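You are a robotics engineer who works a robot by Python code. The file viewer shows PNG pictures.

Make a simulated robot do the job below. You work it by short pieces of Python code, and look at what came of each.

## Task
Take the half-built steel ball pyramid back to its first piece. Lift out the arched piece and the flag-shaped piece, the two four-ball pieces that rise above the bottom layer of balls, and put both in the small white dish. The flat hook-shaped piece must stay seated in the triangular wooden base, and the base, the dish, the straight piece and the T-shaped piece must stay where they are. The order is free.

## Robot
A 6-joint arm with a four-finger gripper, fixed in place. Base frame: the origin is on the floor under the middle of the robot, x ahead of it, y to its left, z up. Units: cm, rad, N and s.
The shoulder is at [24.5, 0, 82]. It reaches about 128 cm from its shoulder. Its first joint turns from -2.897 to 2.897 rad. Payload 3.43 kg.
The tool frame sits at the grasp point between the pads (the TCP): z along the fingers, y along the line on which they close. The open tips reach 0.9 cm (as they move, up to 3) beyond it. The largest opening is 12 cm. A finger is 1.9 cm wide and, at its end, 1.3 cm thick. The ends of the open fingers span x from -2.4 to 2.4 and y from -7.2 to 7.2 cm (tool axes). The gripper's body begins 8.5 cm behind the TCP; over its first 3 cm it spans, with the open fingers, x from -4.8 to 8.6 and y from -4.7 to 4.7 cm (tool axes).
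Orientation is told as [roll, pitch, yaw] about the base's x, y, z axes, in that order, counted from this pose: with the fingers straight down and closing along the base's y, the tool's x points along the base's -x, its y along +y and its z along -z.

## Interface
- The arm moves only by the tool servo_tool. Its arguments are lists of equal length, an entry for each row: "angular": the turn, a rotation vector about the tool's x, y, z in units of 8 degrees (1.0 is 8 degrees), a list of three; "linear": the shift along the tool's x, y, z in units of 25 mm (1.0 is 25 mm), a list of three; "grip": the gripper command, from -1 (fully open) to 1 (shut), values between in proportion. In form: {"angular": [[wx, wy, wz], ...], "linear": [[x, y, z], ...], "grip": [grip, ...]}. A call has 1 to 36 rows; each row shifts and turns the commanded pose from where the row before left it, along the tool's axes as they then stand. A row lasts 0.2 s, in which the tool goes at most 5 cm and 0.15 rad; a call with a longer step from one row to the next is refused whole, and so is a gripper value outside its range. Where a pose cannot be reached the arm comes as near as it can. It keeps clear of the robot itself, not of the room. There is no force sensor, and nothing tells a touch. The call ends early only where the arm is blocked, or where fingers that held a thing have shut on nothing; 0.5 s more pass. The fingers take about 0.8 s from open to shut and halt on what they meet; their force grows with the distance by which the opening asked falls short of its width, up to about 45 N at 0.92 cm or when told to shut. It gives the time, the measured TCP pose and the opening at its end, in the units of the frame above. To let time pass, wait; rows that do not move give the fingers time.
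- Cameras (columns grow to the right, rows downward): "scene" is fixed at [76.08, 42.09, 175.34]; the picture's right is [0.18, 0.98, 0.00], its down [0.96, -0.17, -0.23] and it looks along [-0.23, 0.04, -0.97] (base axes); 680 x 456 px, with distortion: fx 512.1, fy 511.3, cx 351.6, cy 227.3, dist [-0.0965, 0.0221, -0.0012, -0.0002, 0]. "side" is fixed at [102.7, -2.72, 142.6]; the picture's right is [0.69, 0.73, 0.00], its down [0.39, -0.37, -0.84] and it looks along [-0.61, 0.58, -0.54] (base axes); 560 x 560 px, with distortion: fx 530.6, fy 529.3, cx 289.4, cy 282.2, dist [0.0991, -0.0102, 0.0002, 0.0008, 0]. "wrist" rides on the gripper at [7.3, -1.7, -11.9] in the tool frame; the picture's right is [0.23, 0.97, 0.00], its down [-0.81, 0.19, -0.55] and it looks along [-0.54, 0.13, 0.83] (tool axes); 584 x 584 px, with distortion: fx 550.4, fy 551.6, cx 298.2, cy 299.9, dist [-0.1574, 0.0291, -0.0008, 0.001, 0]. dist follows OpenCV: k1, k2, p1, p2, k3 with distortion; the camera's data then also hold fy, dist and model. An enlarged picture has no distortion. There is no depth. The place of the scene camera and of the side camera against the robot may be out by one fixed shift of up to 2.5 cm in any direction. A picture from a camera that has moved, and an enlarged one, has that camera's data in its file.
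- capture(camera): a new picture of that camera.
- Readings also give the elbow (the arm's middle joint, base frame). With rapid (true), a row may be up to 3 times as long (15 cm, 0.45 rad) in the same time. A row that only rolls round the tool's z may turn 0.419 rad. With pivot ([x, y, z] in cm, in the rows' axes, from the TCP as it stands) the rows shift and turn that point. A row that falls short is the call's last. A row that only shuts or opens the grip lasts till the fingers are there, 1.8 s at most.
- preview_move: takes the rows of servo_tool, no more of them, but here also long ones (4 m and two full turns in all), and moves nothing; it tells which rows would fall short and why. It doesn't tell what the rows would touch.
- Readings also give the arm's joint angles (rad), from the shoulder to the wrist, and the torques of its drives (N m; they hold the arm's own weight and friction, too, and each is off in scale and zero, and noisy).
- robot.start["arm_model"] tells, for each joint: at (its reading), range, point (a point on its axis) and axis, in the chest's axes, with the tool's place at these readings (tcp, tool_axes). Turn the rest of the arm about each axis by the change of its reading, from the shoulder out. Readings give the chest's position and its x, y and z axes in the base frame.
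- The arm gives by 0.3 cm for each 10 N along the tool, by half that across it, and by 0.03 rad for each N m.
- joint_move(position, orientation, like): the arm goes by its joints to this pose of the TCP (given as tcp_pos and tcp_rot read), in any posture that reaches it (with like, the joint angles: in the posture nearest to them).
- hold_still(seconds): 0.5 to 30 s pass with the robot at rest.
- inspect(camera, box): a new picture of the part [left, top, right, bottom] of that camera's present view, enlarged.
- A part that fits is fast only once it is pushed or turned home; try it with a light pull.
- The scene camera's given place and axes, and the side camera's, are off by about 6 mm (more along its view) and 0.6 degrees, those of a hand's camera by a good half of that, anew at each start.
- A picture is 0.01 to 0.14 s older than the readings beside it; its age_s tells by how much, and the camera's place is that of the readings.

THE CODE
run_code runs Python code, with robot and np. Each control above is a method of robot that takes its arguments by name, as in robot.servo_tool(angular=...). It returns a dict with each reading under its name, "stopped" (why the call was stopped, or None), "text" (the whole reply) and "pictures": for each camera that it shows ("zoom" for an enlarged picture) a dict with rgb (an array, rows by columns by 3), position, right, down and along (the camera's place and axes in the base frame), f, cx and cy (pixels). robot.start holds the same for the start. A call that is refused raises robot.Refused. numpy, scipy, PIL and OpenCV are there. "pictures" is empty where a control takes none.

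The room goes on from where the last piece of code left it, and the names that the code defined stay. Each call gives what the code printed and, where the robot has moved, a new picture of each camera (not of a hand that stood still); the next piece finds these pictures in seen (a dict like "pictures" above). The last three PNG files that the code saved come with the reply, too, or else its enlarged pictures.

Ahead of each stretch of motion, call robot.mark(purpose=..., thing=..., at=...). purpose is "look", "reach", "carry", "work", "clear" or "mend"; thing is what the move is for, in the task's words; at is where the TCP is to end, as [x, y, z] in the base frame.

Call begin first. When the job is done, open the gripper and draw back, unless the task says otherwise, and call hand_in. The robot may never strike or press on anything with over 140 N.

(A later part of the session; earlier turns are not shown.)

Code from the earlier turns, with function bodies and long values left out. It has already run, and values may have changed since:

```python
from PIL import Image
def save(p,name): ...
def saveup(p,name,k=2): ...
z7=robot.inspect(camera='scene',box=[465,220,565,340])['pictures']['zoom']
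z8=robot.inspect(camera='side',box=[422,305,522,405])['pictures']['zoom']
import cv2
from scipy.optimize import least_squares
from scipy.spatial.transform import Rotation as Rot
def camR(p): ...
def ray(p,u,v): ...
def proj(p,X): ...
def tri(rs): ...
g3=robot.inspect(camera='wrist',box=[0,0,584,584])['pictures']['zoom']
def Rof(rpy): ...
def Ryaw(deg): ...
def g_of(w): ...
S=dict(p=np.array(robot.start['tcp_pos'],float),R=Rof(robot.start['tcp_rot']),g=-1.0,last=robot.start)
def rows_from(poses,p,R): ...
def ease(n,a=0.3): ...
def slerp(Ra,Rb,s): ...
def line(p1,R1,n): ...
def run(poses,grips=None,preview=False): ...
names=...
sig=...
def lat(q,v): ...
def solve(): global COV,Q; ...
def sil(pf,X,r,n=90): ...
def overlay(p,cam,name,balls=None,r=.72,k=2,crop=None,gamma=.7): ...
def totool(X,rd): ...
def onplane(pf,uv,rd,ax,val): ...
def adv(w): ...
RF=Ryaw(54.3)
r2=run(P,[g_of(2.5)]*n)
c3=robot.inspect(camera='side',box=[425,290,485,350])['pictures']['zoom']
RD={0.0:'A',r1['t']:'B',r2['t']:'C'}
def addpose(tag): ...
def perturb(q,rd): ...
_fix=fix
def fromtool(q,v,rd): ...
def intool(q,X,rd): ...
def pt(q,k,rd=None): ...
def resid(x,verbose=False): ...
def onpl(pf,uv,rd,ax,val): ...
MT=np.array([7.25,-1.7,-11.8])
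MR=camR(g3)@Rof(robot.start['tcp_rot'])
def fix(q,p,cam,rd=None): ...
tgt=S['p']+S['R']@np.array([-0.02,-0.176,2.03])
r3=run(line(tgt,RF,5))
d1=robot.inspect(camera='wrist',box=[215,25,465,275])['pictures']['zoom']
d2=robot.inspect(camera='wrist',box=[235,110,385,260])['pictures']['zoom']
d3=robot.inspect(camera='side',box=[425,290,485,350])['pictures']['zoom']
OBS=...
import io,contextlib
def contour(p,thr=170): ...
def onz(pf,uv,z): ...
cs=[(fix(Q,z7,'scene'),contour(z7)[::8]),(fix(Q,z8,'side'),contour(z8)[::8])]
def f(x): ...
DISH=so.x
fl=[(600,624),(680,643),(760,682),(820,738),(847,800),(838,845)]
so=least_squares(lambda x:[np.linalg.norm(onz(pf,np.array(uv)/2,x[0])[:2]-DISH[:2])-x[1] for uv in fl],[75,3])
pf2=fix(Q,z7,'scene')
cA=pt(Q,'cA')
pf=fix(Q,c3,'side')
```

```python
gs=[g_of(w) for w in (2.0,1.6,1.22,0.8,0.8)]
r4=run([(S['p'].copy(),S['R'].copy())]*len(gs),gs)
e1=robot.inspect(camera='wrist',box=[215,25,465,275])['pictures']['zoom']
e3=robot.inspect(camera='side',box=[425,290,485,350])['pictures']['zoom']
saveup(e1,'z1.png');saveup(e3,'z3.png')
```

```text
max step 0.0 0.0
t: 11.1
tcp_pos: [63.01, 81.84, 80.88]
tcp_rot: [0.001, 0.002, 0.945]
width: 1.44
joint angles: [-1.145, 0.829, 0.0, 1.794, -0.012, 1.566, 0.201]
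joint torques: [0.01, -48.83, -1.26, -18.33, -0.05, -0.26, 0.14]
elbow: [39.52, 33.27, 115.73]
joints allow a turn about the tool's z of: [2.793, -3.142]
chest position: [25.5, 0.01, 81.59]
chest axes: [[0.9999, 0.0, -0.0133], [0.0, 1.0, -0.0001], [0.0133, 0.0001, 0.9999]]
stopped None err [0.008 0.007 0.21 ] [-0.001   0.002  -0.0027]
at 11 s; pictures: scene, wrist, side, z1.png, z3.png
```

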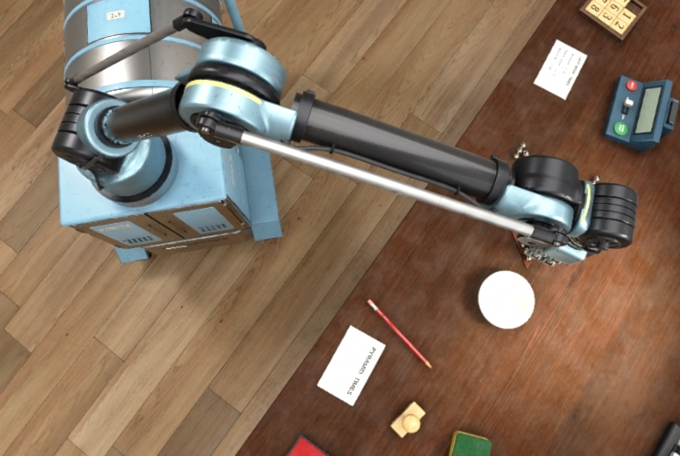

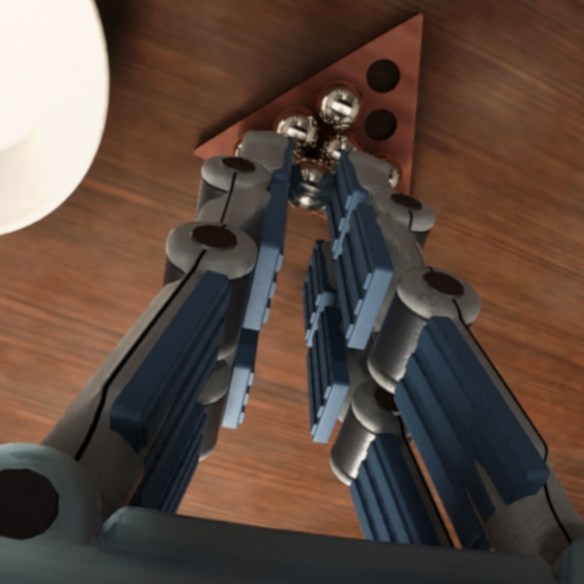

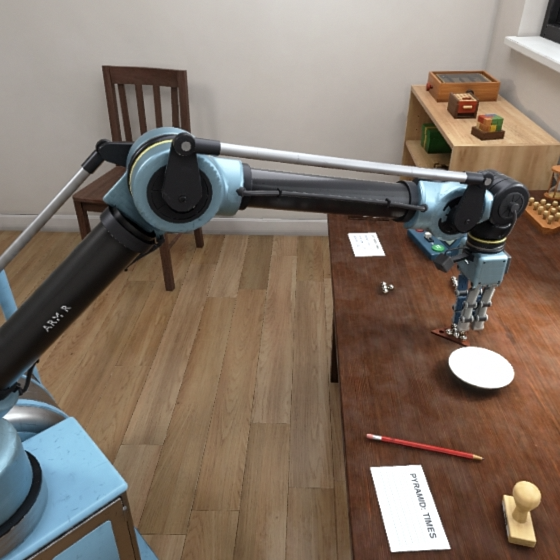

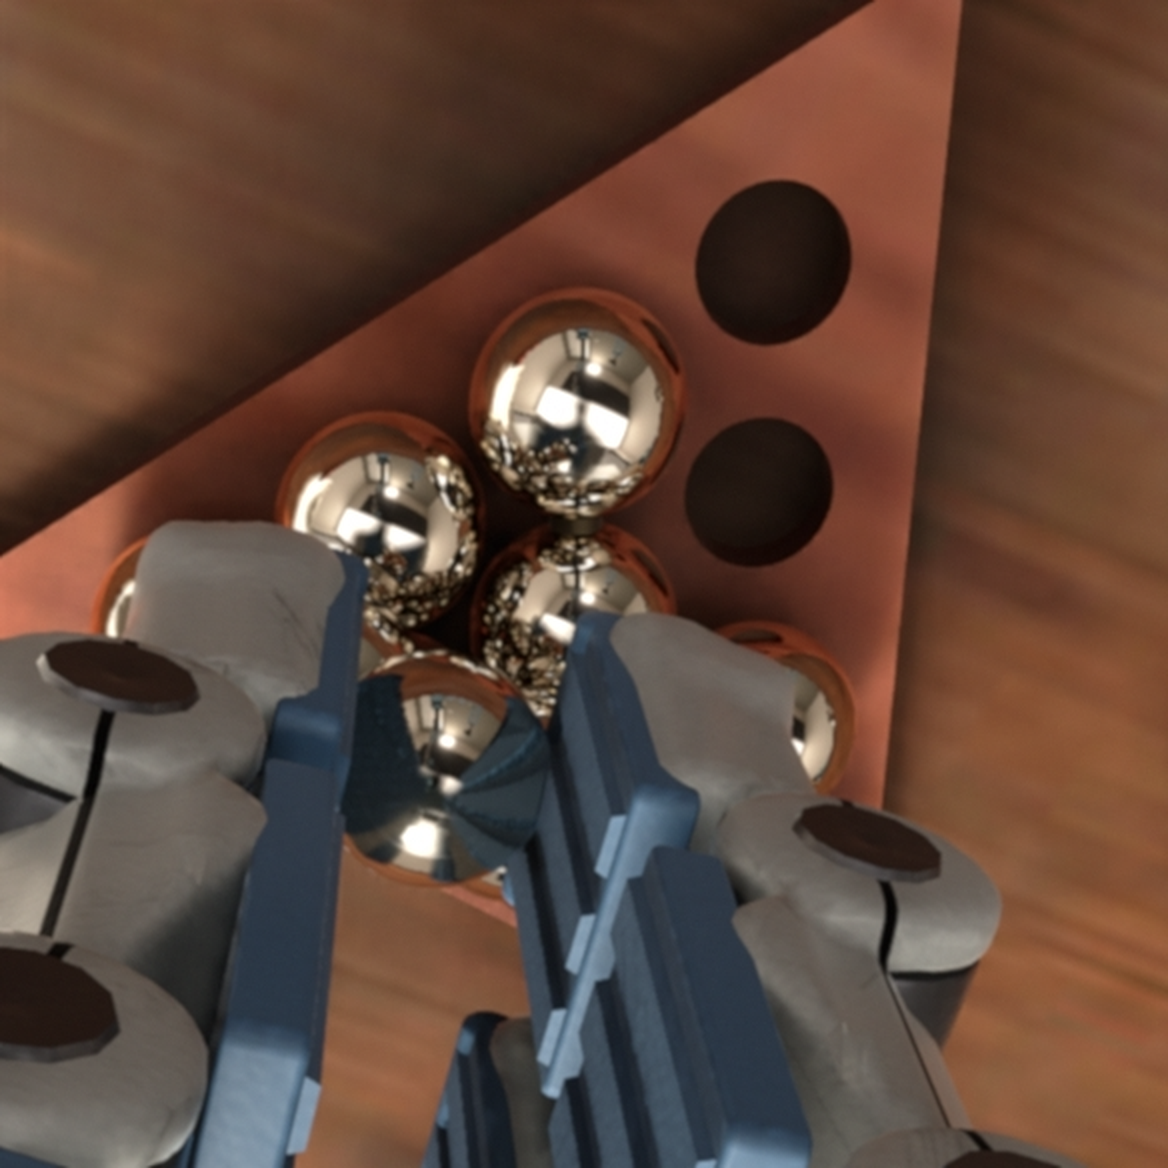

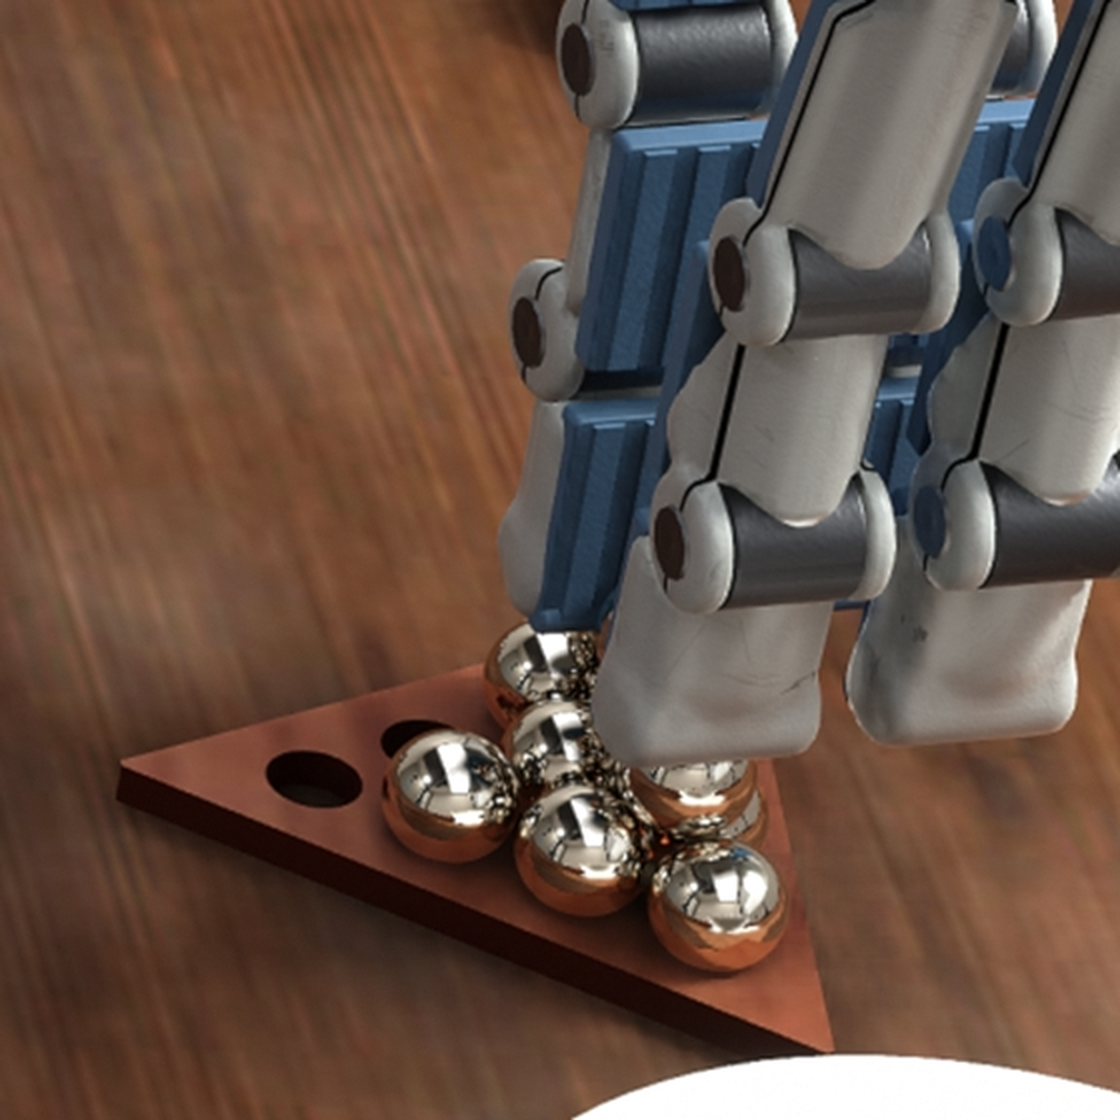

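```python
FLAG={k:intool(Q,pt(Q,k),r3) for k in ['t','u2','C','m2']}
robot.mark(purpose='carry',thing='flag-shaped piece',at=[71.5,73.5,80.5])
p0=S['p'].copy();out=np.array([np.cos(np.radians(-68)),np.sin(np.radians(-68)),0])
zs=[.1,.3,.6,1.0,1.5,2.1,2.7,3.15,3.4]
P=[(p0+[0,0,z]+out*0.25*max(0,z-.35),S['R'].copy()) for z in zs]
r5=run(P)
f1=robot.inspect(camera='wrist',box=[215,25,465,275])['pictures']['zoom']
f3=robot.inspect(camera='side',box=[425,290,485,350])['pictures']['zoom']
saveup(f1,'z1.png');saveup(f3,'z3.png')
for p in (c3,d3,e3,f3): print(p['cx'],p['cy'],p['f'])
```

```text
max step 0.6184658438426587 0.0
t: 13.2
tcp_pos: [63.39, 80.99, 84.12]
tcp_rot: [-0.002, -0.002, 0.946]
width: 1.44
joint angles: [-1.14, 0.798, 0.0, 1.742, -0.014, 1.564, 0.194]
joint torques: [-0.23, -47.73, -1.26, -18.56, 0.08, -0.18, 0.12]
elbow: [39.61, 32.47, 116.6]
joints allow a turn about the tool's z of: [2.793, -3.142]
chest position: [25.5, 0.01, 81.59]
chest axes: [[0.9999, 0.0, -0.0133], [0.0, 1.0, -0.0001], [0.0133, 0.0001, 0.9999]]
stopped None err [ 0.103 -0.136  0.05 ] [ 0.0005 -0.0028 -0.0017]
-1255.6 -72.6 4976.7
-1255.6 -72.6 4976.7
-1255.6 -72.6 4976.7
-1255.6 -72.6 4976.7
at 13 s; pictures: scene, wrist, side, z1.png, z3.png
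```

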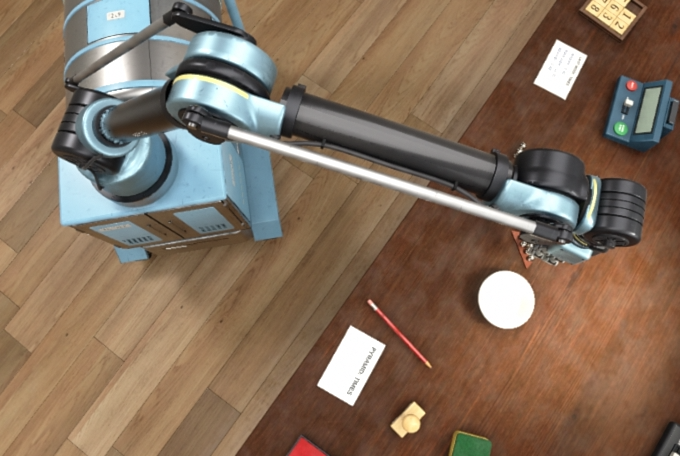

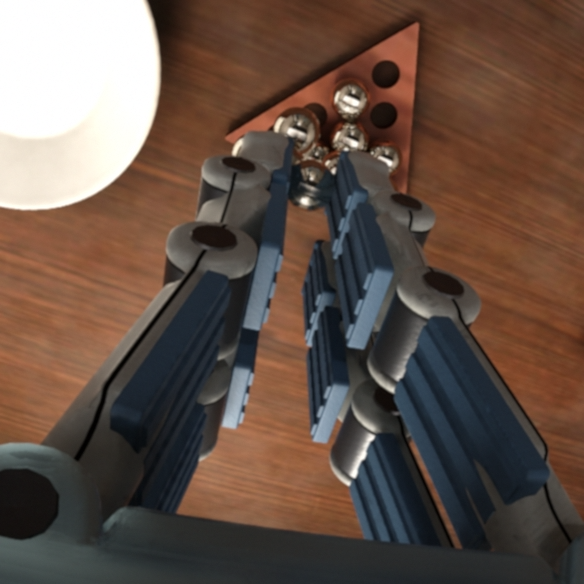

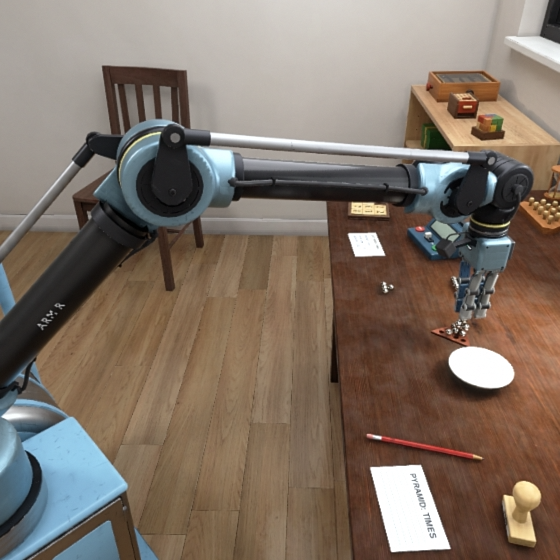

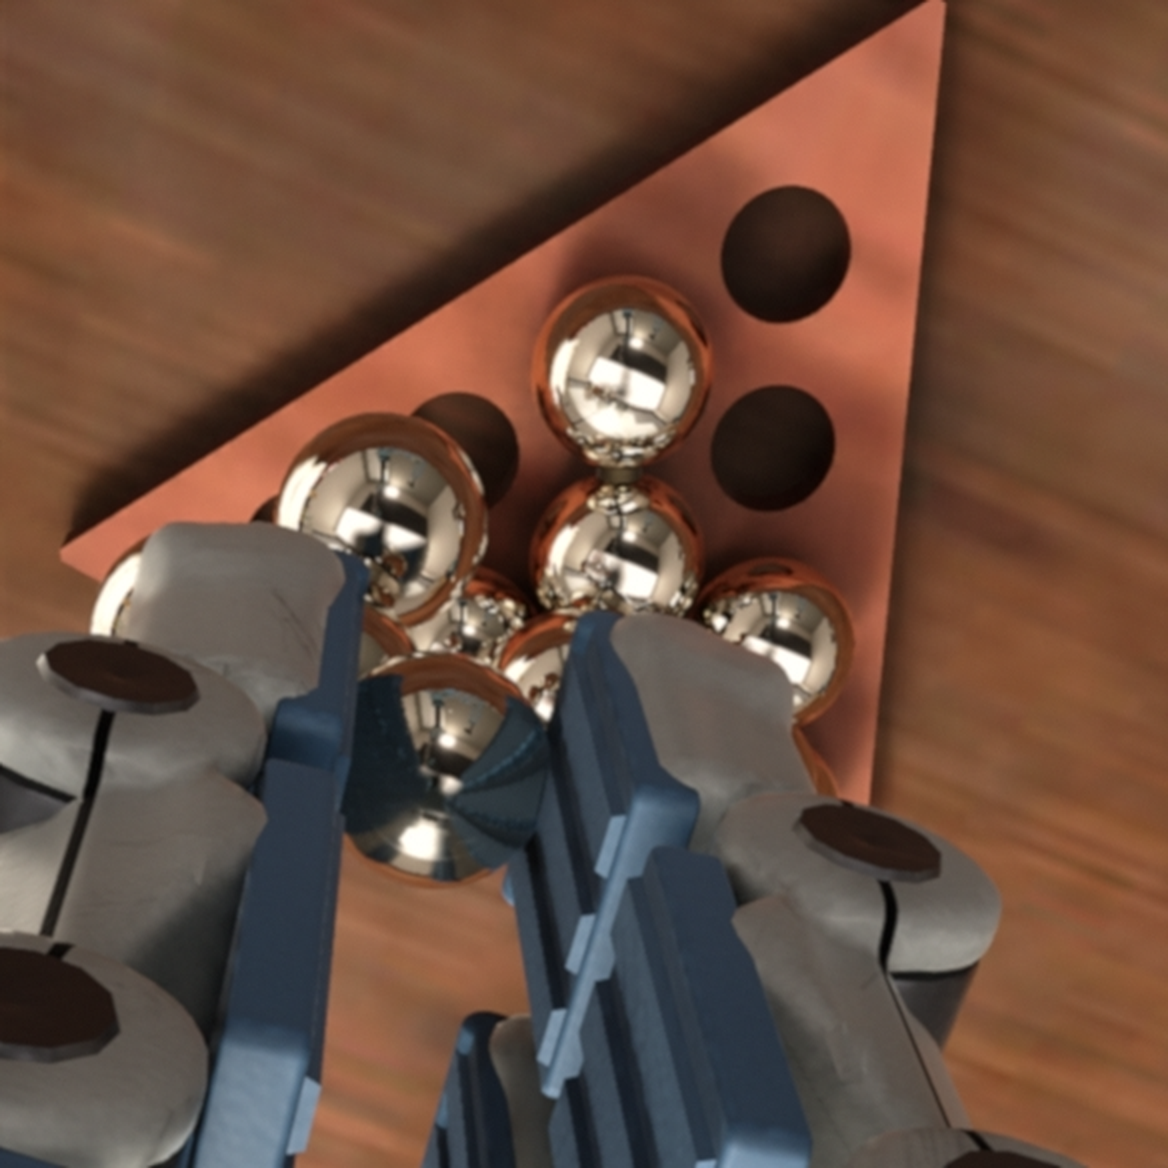

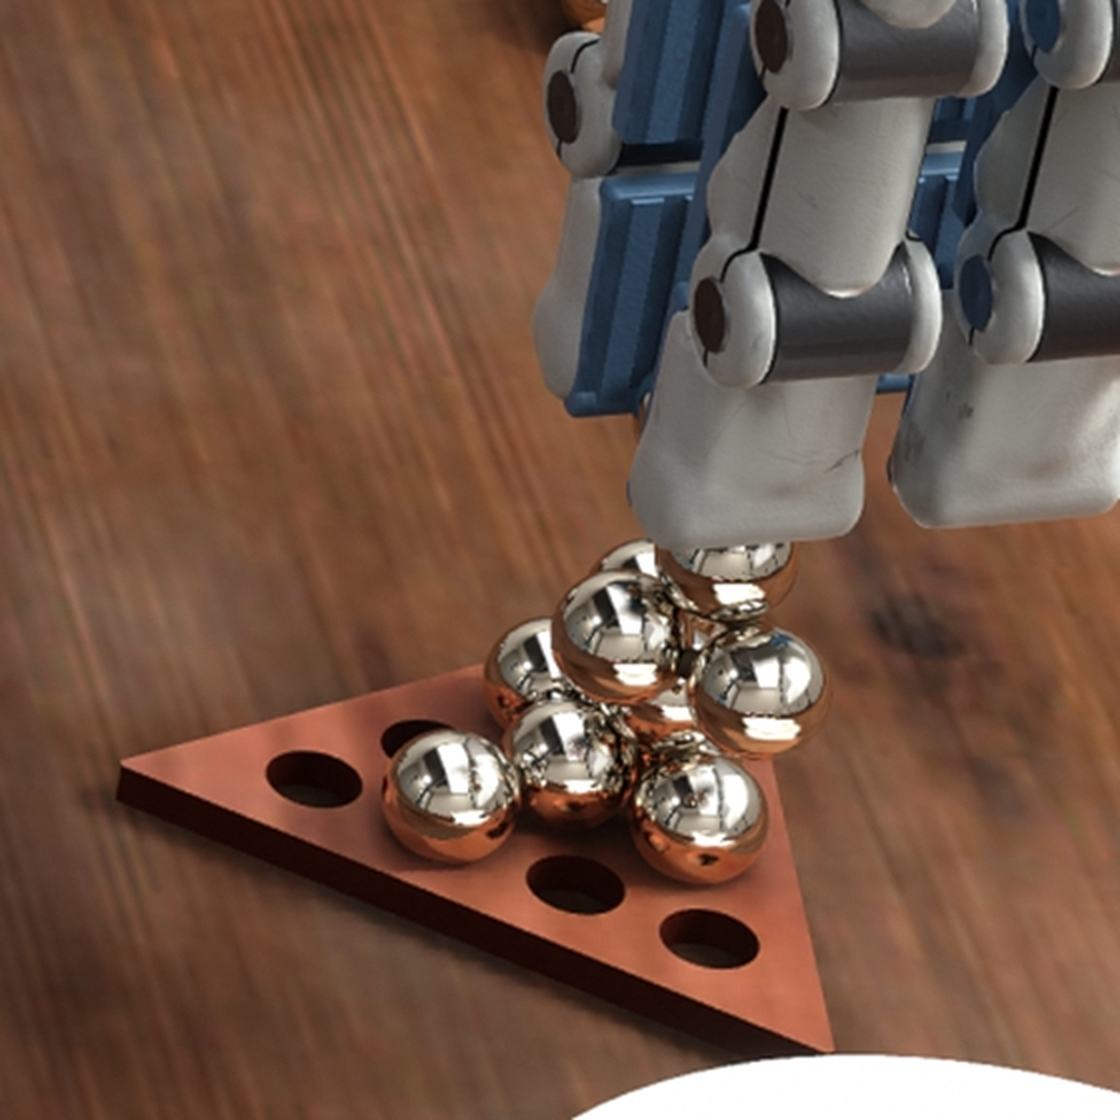

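```python
h1=robot.inspect(camera='wrist',box=[0,0,215,215])['pictures']['zoom']
h2=robot.inspect(camera='side',box=[456,346,510,400])['pictures']['zoom']
h3=robot.inspect(camera='scene',box=[482,278,530,322])['pictures']['zoom']
def enh(p,name):
    g=cv2.GaussianBlur(p['rgb'].astype(np.float32).mean(2),(0,0),1.2);m=g>150;lo,hi=np.percentile(g[m],[4,99.5]);print(lo,hi)
    Image.fromarray((np.clip((g-lo)/(hi-lo+1e-6),0,1)*255).astype(np.uint8)).resize((g.shape[1]*2,g.shape[0]*2),Image.BICUBIC).save(name)
enh(h1,'z1.png');enh(h2,'z2.png');enh(h3,'z3.png')
```

```text
197.73785400390625 252.78817710876464
203.4405358886719 254.93074699401856
212.9844415283203 254.92867752075196
at 13 s; pictures: z1.png, z2.png, z3.png
```

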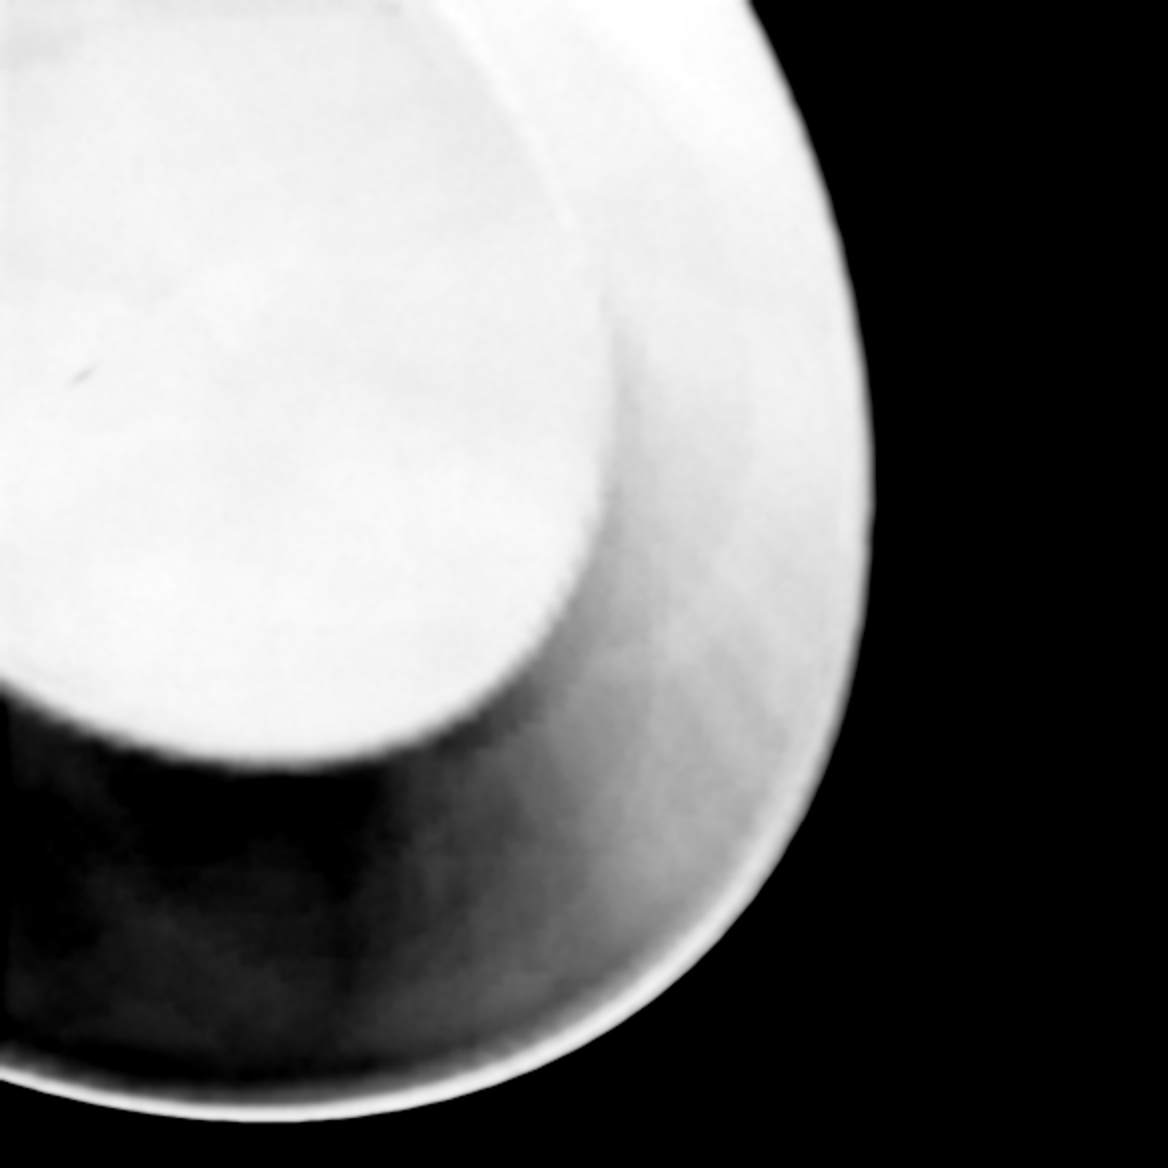

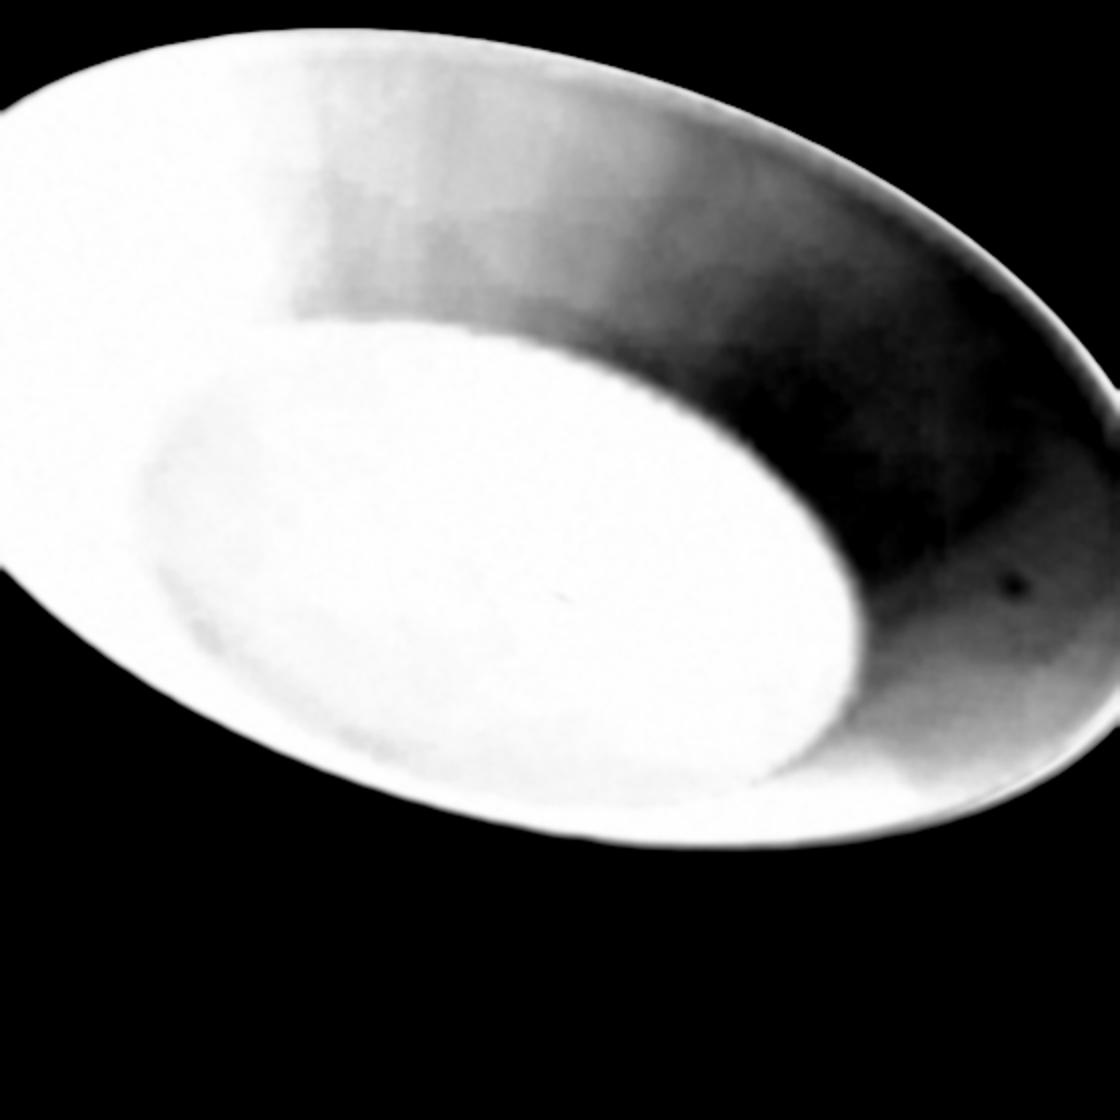

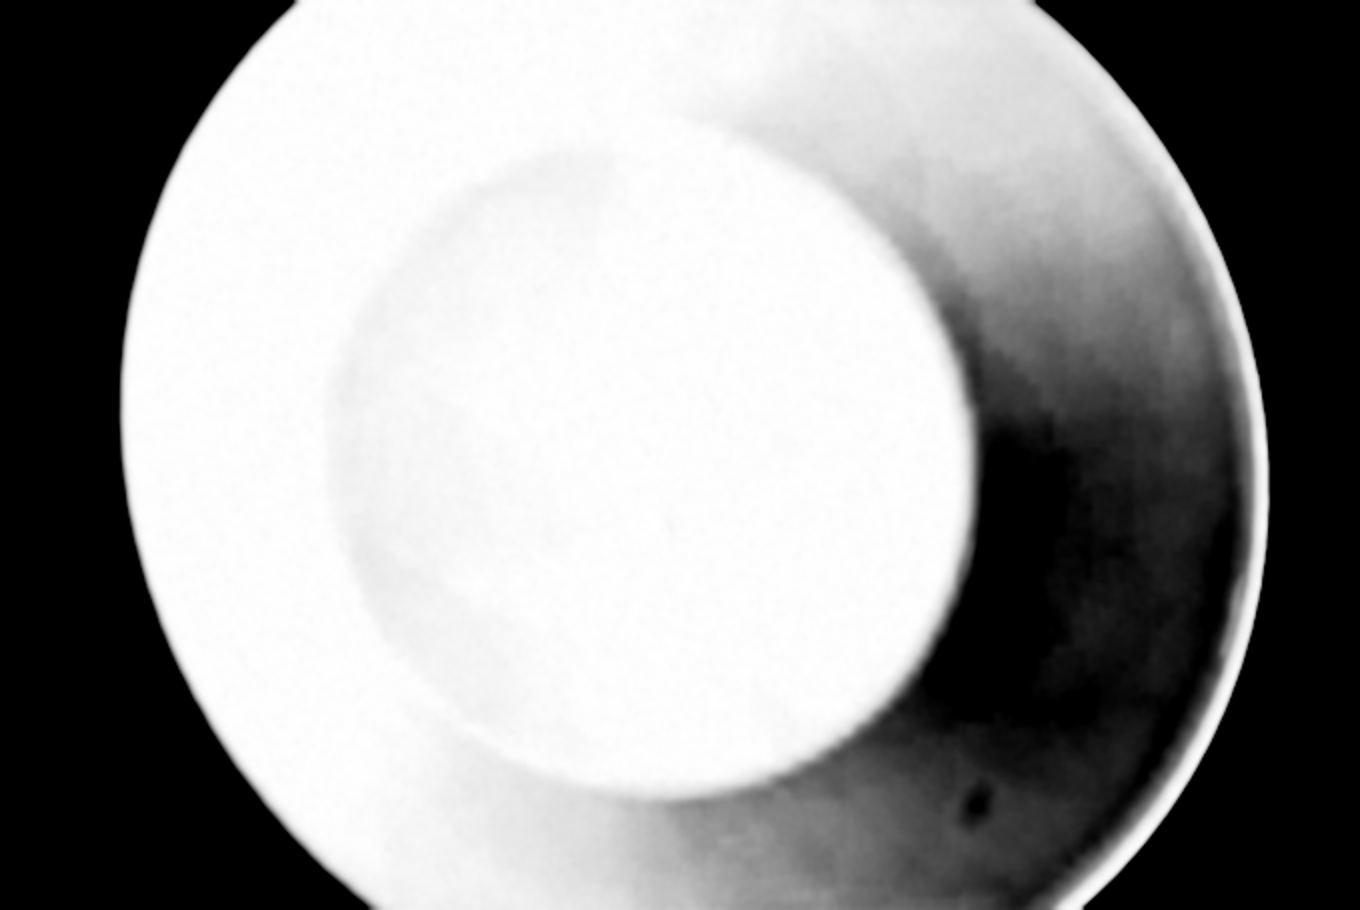

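```python
H=[(fix(Q,h1,'wrist',r5),[(0,683),(130,745),(280,767),(430,736),(540,645),(605,500),(615,380),(560,205)]),
(fix(Q,h2,'side'),[(350,320),(500,333),(650,385),(780,480),(850,580),(862,650),(820,738),(760,780),(135,500),(190,630)]),
(fix(Q,h3,'scene'),[(740,135),(880,235),(960,365),(977,480),(930,655),(800,768),(670,800),(540,775),(350,560),(323,430),(400,250),(540,150)])]
print(tri([ray(H[0][0],41,188),ray(H[1][0],281,299)]),tri([ray(H[0][0],41,188),ray(H[1][0],281,299),ray(H[2][0],335,262)]))
so=least_squares(lambda x:np.concatenate([[np.linalg.norm(onz(pf,np.array(uv)/2,x[2])[:2]-x[:2])-x[3] for uv in c] for pf,c in H]),[71,73,75,3]);print(so.x,np.round(so.fun,2));FLOOR=so.x
```

```text
(array([71.59045544, 73.52744014, 75.67203314]), [np.float64(0.051698921239237486), np.float64(0.051698921239250954)]) (array([71.57771456, 73.51131542, 75.67522469]), [np.float64(0.06967290181004879), np.float64(0.03445584494892456), np.float64(0.035866257760915676)])
[70.92166874 73.47639974 75.70344205  3.10398309] [ 0.02  0.02 -0.    0.01  0.01  0.03  0.06 -0.02  0.11  0.04 -0.02 -0.11
 -0.09 -0.06 -0.01  0.03 -0.05 -0.04  0.11  0.   -0.02 -0.06 -0.02  0.02
  0.09  0.12 -0.02  0.02 -0.1  -0.07]
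at 13 s; pictures: none, as the robot has not moved
```

```python
DC=np.array([70.92,73.46]);ZF=75.67
def dirv(a): return np.array([np.cos(np.radians(a)),np.sin(np.radians(a)),0])
def dishgap(X):
    r=np.linalg.norm(X[:2]-DC);rr=np.linspace(0,5.45,110);zz=ZF+np.clip((rr-3.1)/(5.2-3.1),0,1)*1.8
    d=np.hypot(rr-r,zz-X[2]).min()
    return -d if r<5.45 and X[2]<np.interp(r,rr,zz) else d
def tips(w): return [np.array([x,s*(w/2+y),3.0]) for x in np.linspace(-2.4,2.4,7) for s in(-1,1) for y in(0,1.35)]
def tilt(toward,deg): return Rot.from_rotvec(np.cross([0,0,1],dirv(toward))*np.radians(deg)).as_matrix()
RP=tilt(38,18)@Ryaw(-5.7)
mid=(FLAG['C']+FLAG['m2'])/2
goal=np.r_[DC,ZF+.71]-0.35*dirv(38)+0.35*dirv(-52)
start=S['p']+S['R']@mid
def bez(ps,s):
    ps=[np.array(p,float) for p in ps]
    while len(ps)>1: ps=[a+(b-a)*s for a,b in zip(ps,ps[1:])]
    return ps[0]
P=[]
for s in ease(16,.35):
    X=bez([start,start+(goal-start)*[.45,.45,0]+[0,0,1.0],goal+[0,0,4.2],goal],s);R=slerp(S['R'],RP,min(1,s/0.93))
    P.append((X-R@mid,R))
for p,R in P: print(np.round(p,2),round(min(dishgap(p+R@v) for v in FLAG.values())-.7,2),round(min(dishgap(p+R@v) for v in tips(1.44)),2))
print('open',min(dishgap(p+R@v) for v in tips(2.6)),{k:np.round(p+R@v,2) for k,v in FLAG.items()})
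_=run(P,preview=True)
```

```text
[63.35 81.09 84.08] 3.32 4.76
[63.65 80.92 84.14] 3.05 4.62
[64.27 80.58 84.24] 2.55 4.37
[65.19 80.05 84.36] 1.94 4.09
[66.32 79.38 84.46] 1.56 3.9
[67.52 78.65 84.49] 1.69 3.84
[68.69 77.93 84.43] 1.71 3.66
[69.8  77.22 84.25] 1.99 3.36
[70.82 76.56 83.94] 2.41 2.89
[71.73 75.96 83.48] 2.66 2.37
[72.5  75.44 82.86] 2.2 1.71
[73.08 75.04 82.12] 1.54 0.93
[73.43 74.79 81.38] 0.88 0.24
[73.5  74.73 80.85] 0.36 -0.18
[73.51 74.72 80.57] 0.07 -0.4
[73.51 74.72 80.51] 0.01 -0.45
open -0.7596997766469669 {'t': array([71.67, 74.4 , 78.32]), 'u2': array([71.46, 73.44, 77.34]), 'C': array([71.32, 72.38, 76.38]), 'm2': array([70.4 , 73.56, 76.38])}
max step 1.408565341449992 0.10609173540860987
every row is in reach
at 13 s; pictures: scene, wrist, side
```

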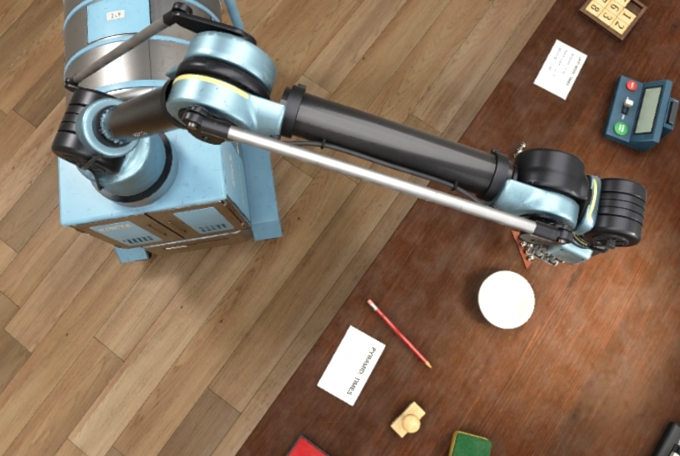

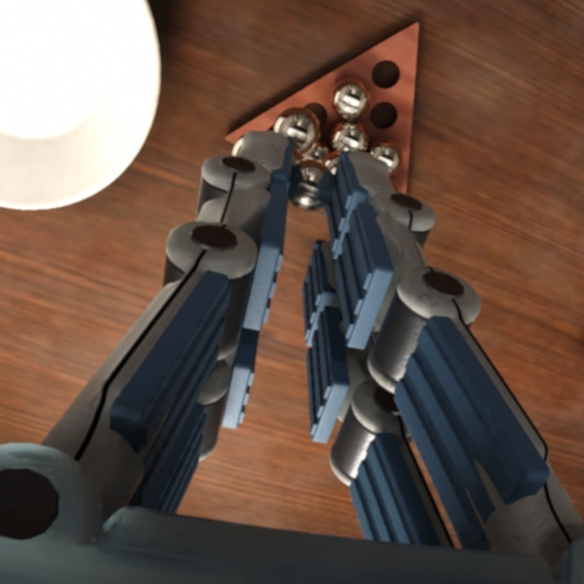

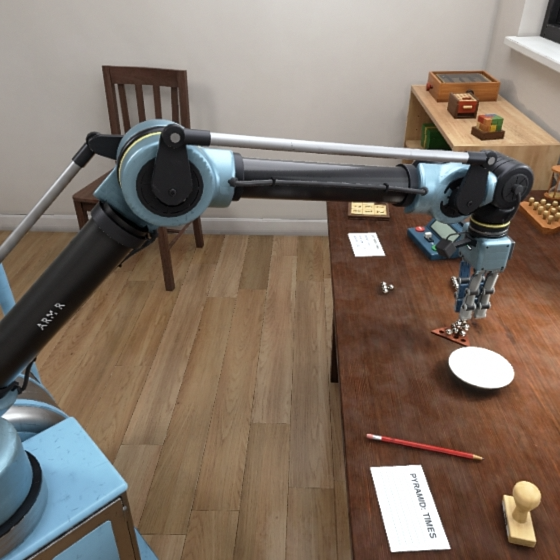

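```python
RP=Ryaw(-5.7)
goal=np.r_[DC,ZF+.69]-0.35*dirv(38)+0.35*dirv(-52)
P=[]
for s in ease(16,.35):
    X=bez([start,start+(goal-start)*[.45,.45,0]+[0,0,1.0],goal+[0,0,4.2],goal],s);R=slerp(S['R'],RP,min(1,s/0.93))
    P.append((X-R@mid,R))
p,R=P[-1]
print(min(dishgap(p+R@v) for p,R in P for v in tips(1.44)),min(dishgap(p+R@v) for v in tips(4.2)))
robot.mark(purpose='carry',thing='flag-shaped piece',at=p.tolist())
r6=run(P)
i1=robot.inspect(camera='wrist',box=[165,25,465,325])['pictures']['zoom']
i3=robot.inspect(camera='side',box=[440,320,520,400])['pictures']['zoom']
saveup(i1,'z1.png');saveup(i3,'z3.png')
```

```text
0.9844231851047328 0.7971656033078103
max step 1.3987597875793787 0.10201089848547755
t: 16.7
tcp_pos: [72.5, 73.71, 81.38]
tcp_rot: [-0.004, -0.002, -0.097]
width: 1.44
joint angles: [-1.009, 0.763, 0.0, 1.831, -0.012, 1.564, 1.105]
joint torques: [0.2, -47.06, -1.32, -18.35, 0.19, -0.27, 0.11]
elbow: [42.97, 29.18, 117.84]
joints allow a turn about the tool's z of: [1.92, -4.014]
chest position: [25.5, 0.01, 81.59]
chest axes: [[0.9999, 0.0, -0.0133], [0.0, 1.0, -0.0001], [0.0133, 0.0001, 0.9999]]
stopped None err [ 0.114 -0.131  0.115] [-0.0042 -0.0016  0.0025]
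at 17 s; pictures: scene, wrist, side, z1.png, z3.png
```

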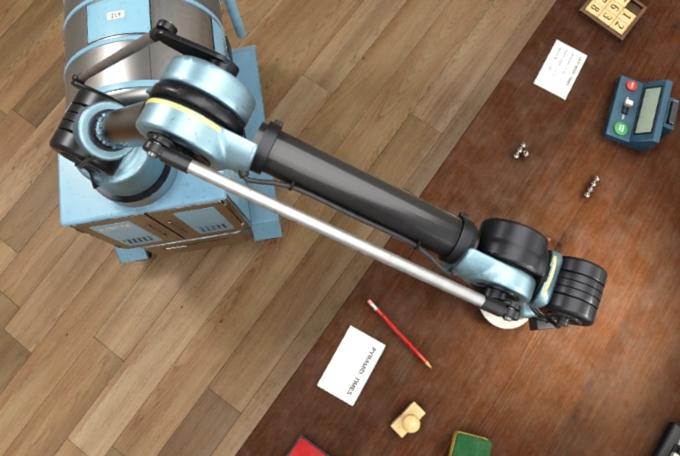

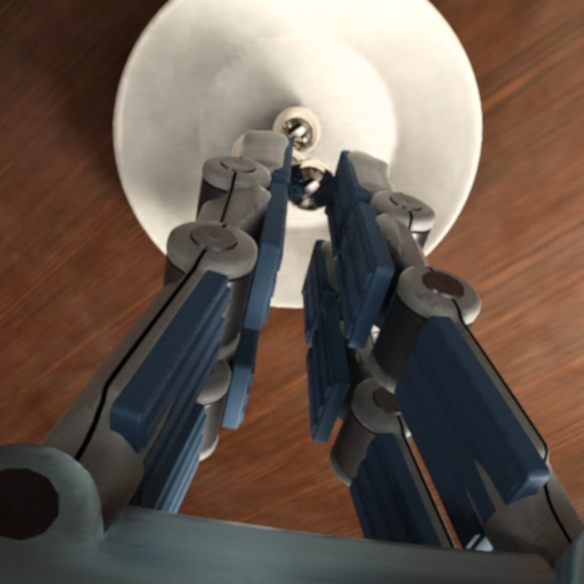

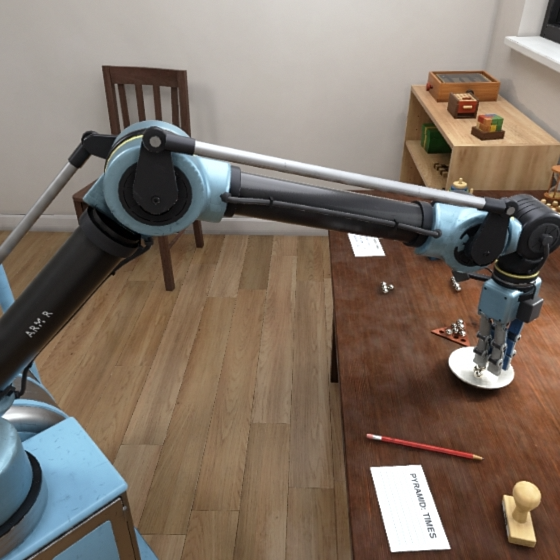

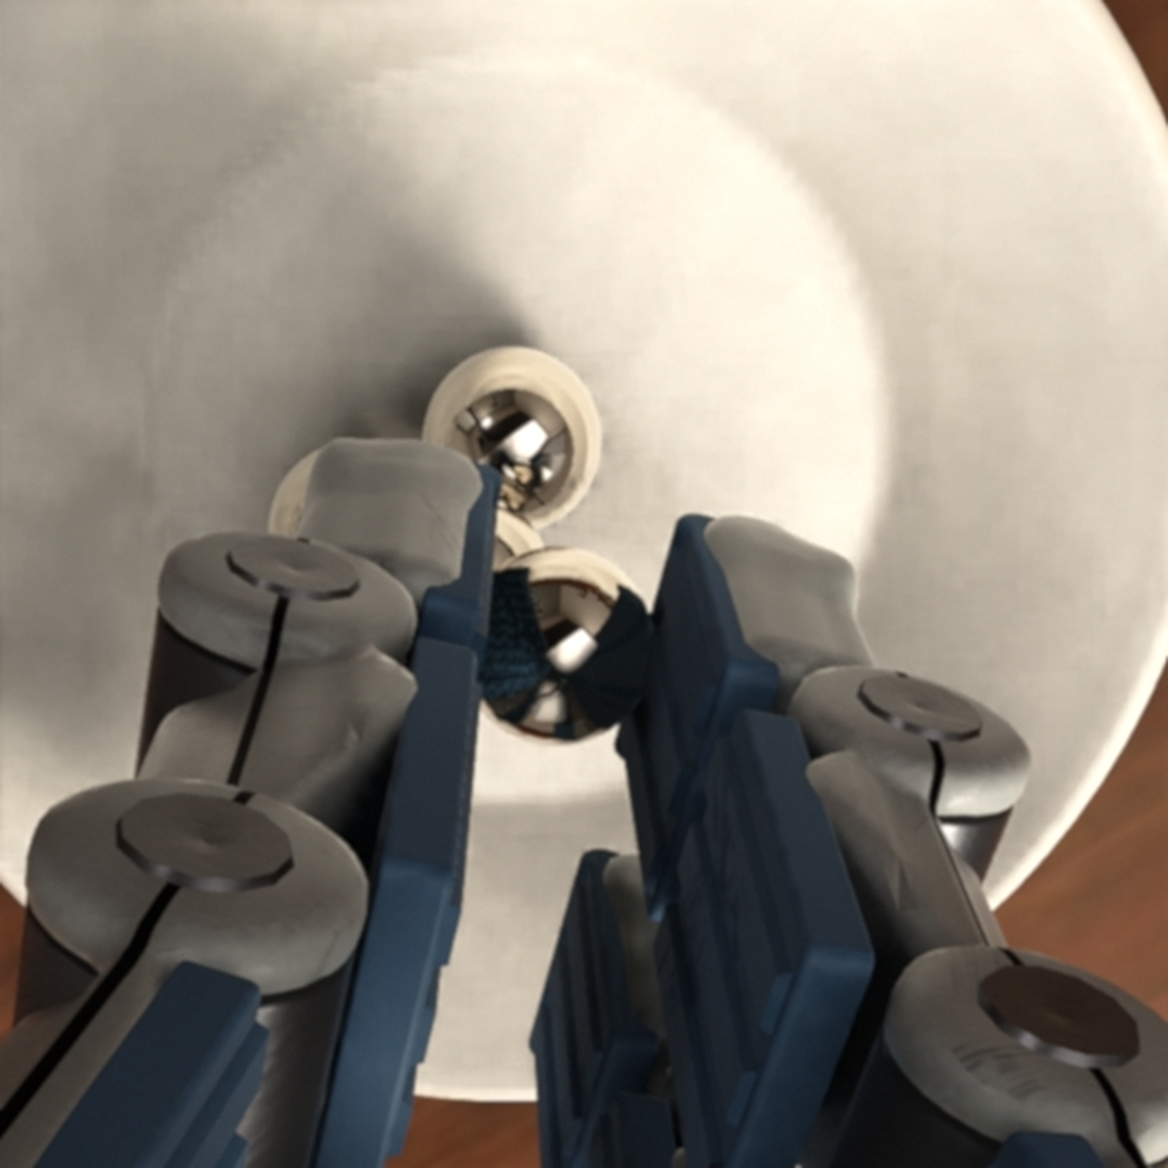

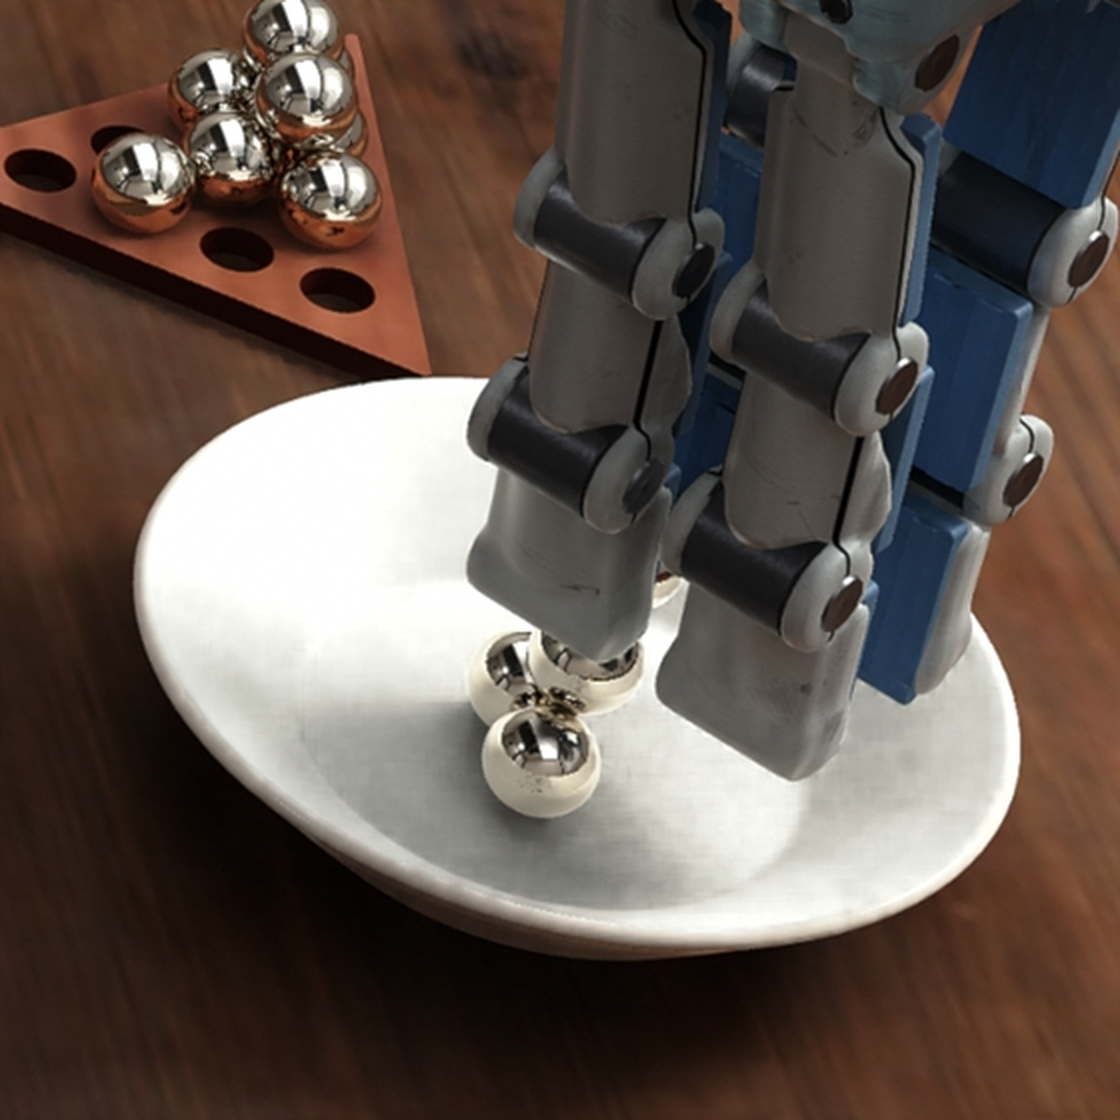

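```python
robot.mark(purpose='clear',thing='flag-shaped piece',at=S['p'].tolist())
gs=[g_of(w) for w in (1.3,1.75,2.2,2.7,3.2,3.8)]
r7=run([(S['p'].copy(),S['R'].copy())]*len(gs),gs)
j1=robot.inspect(camera='wrist',box=[165,25,465,325])['pictures']['zoom']
j2=robot.inspect(camera='side',box=[425,303,485,363])['pictures']['zoom']
j3=robot.inspect(camera='side',box=[440,320,520,400])['pictures']['zoom']
saveup(j1,'z1.png');saveup(j2,'z2.png');saveup(j3,'z3.png')
```

```text
max step 0.0 0.0
t: 19.1
tcp_pos: [72.45, 73.66, 81.37]
tcp_rot: [-0.004, -0.003, -0.097]
width: 3.78
joint angles: [-1.011, 0.764, 0.0, 1.831, -0.016, 1.564, 1.107]
joint torques: [-0.34, -46.87, -1.29, -18.43, 0.04, -0.13, 0.18]
elbow: [42.76, 29.13, 118.16]
joints allow a turn about the tool's z of: [1.92, -4.014]
chest position: [25.5, 0.01, 81.59]
chest axes: [[0.9999, 0.0, -0.0134], [0.0, 1.0, -0.0001], [0.0134, 0.0001, 0.9999]]
stopped None err [ 0.064 -0.181  0.105] [-0.0043 -0.0026  0.0025]
at 19 s; pictures: scene, wrist, side, z1.png, z2.png, z3.png
```

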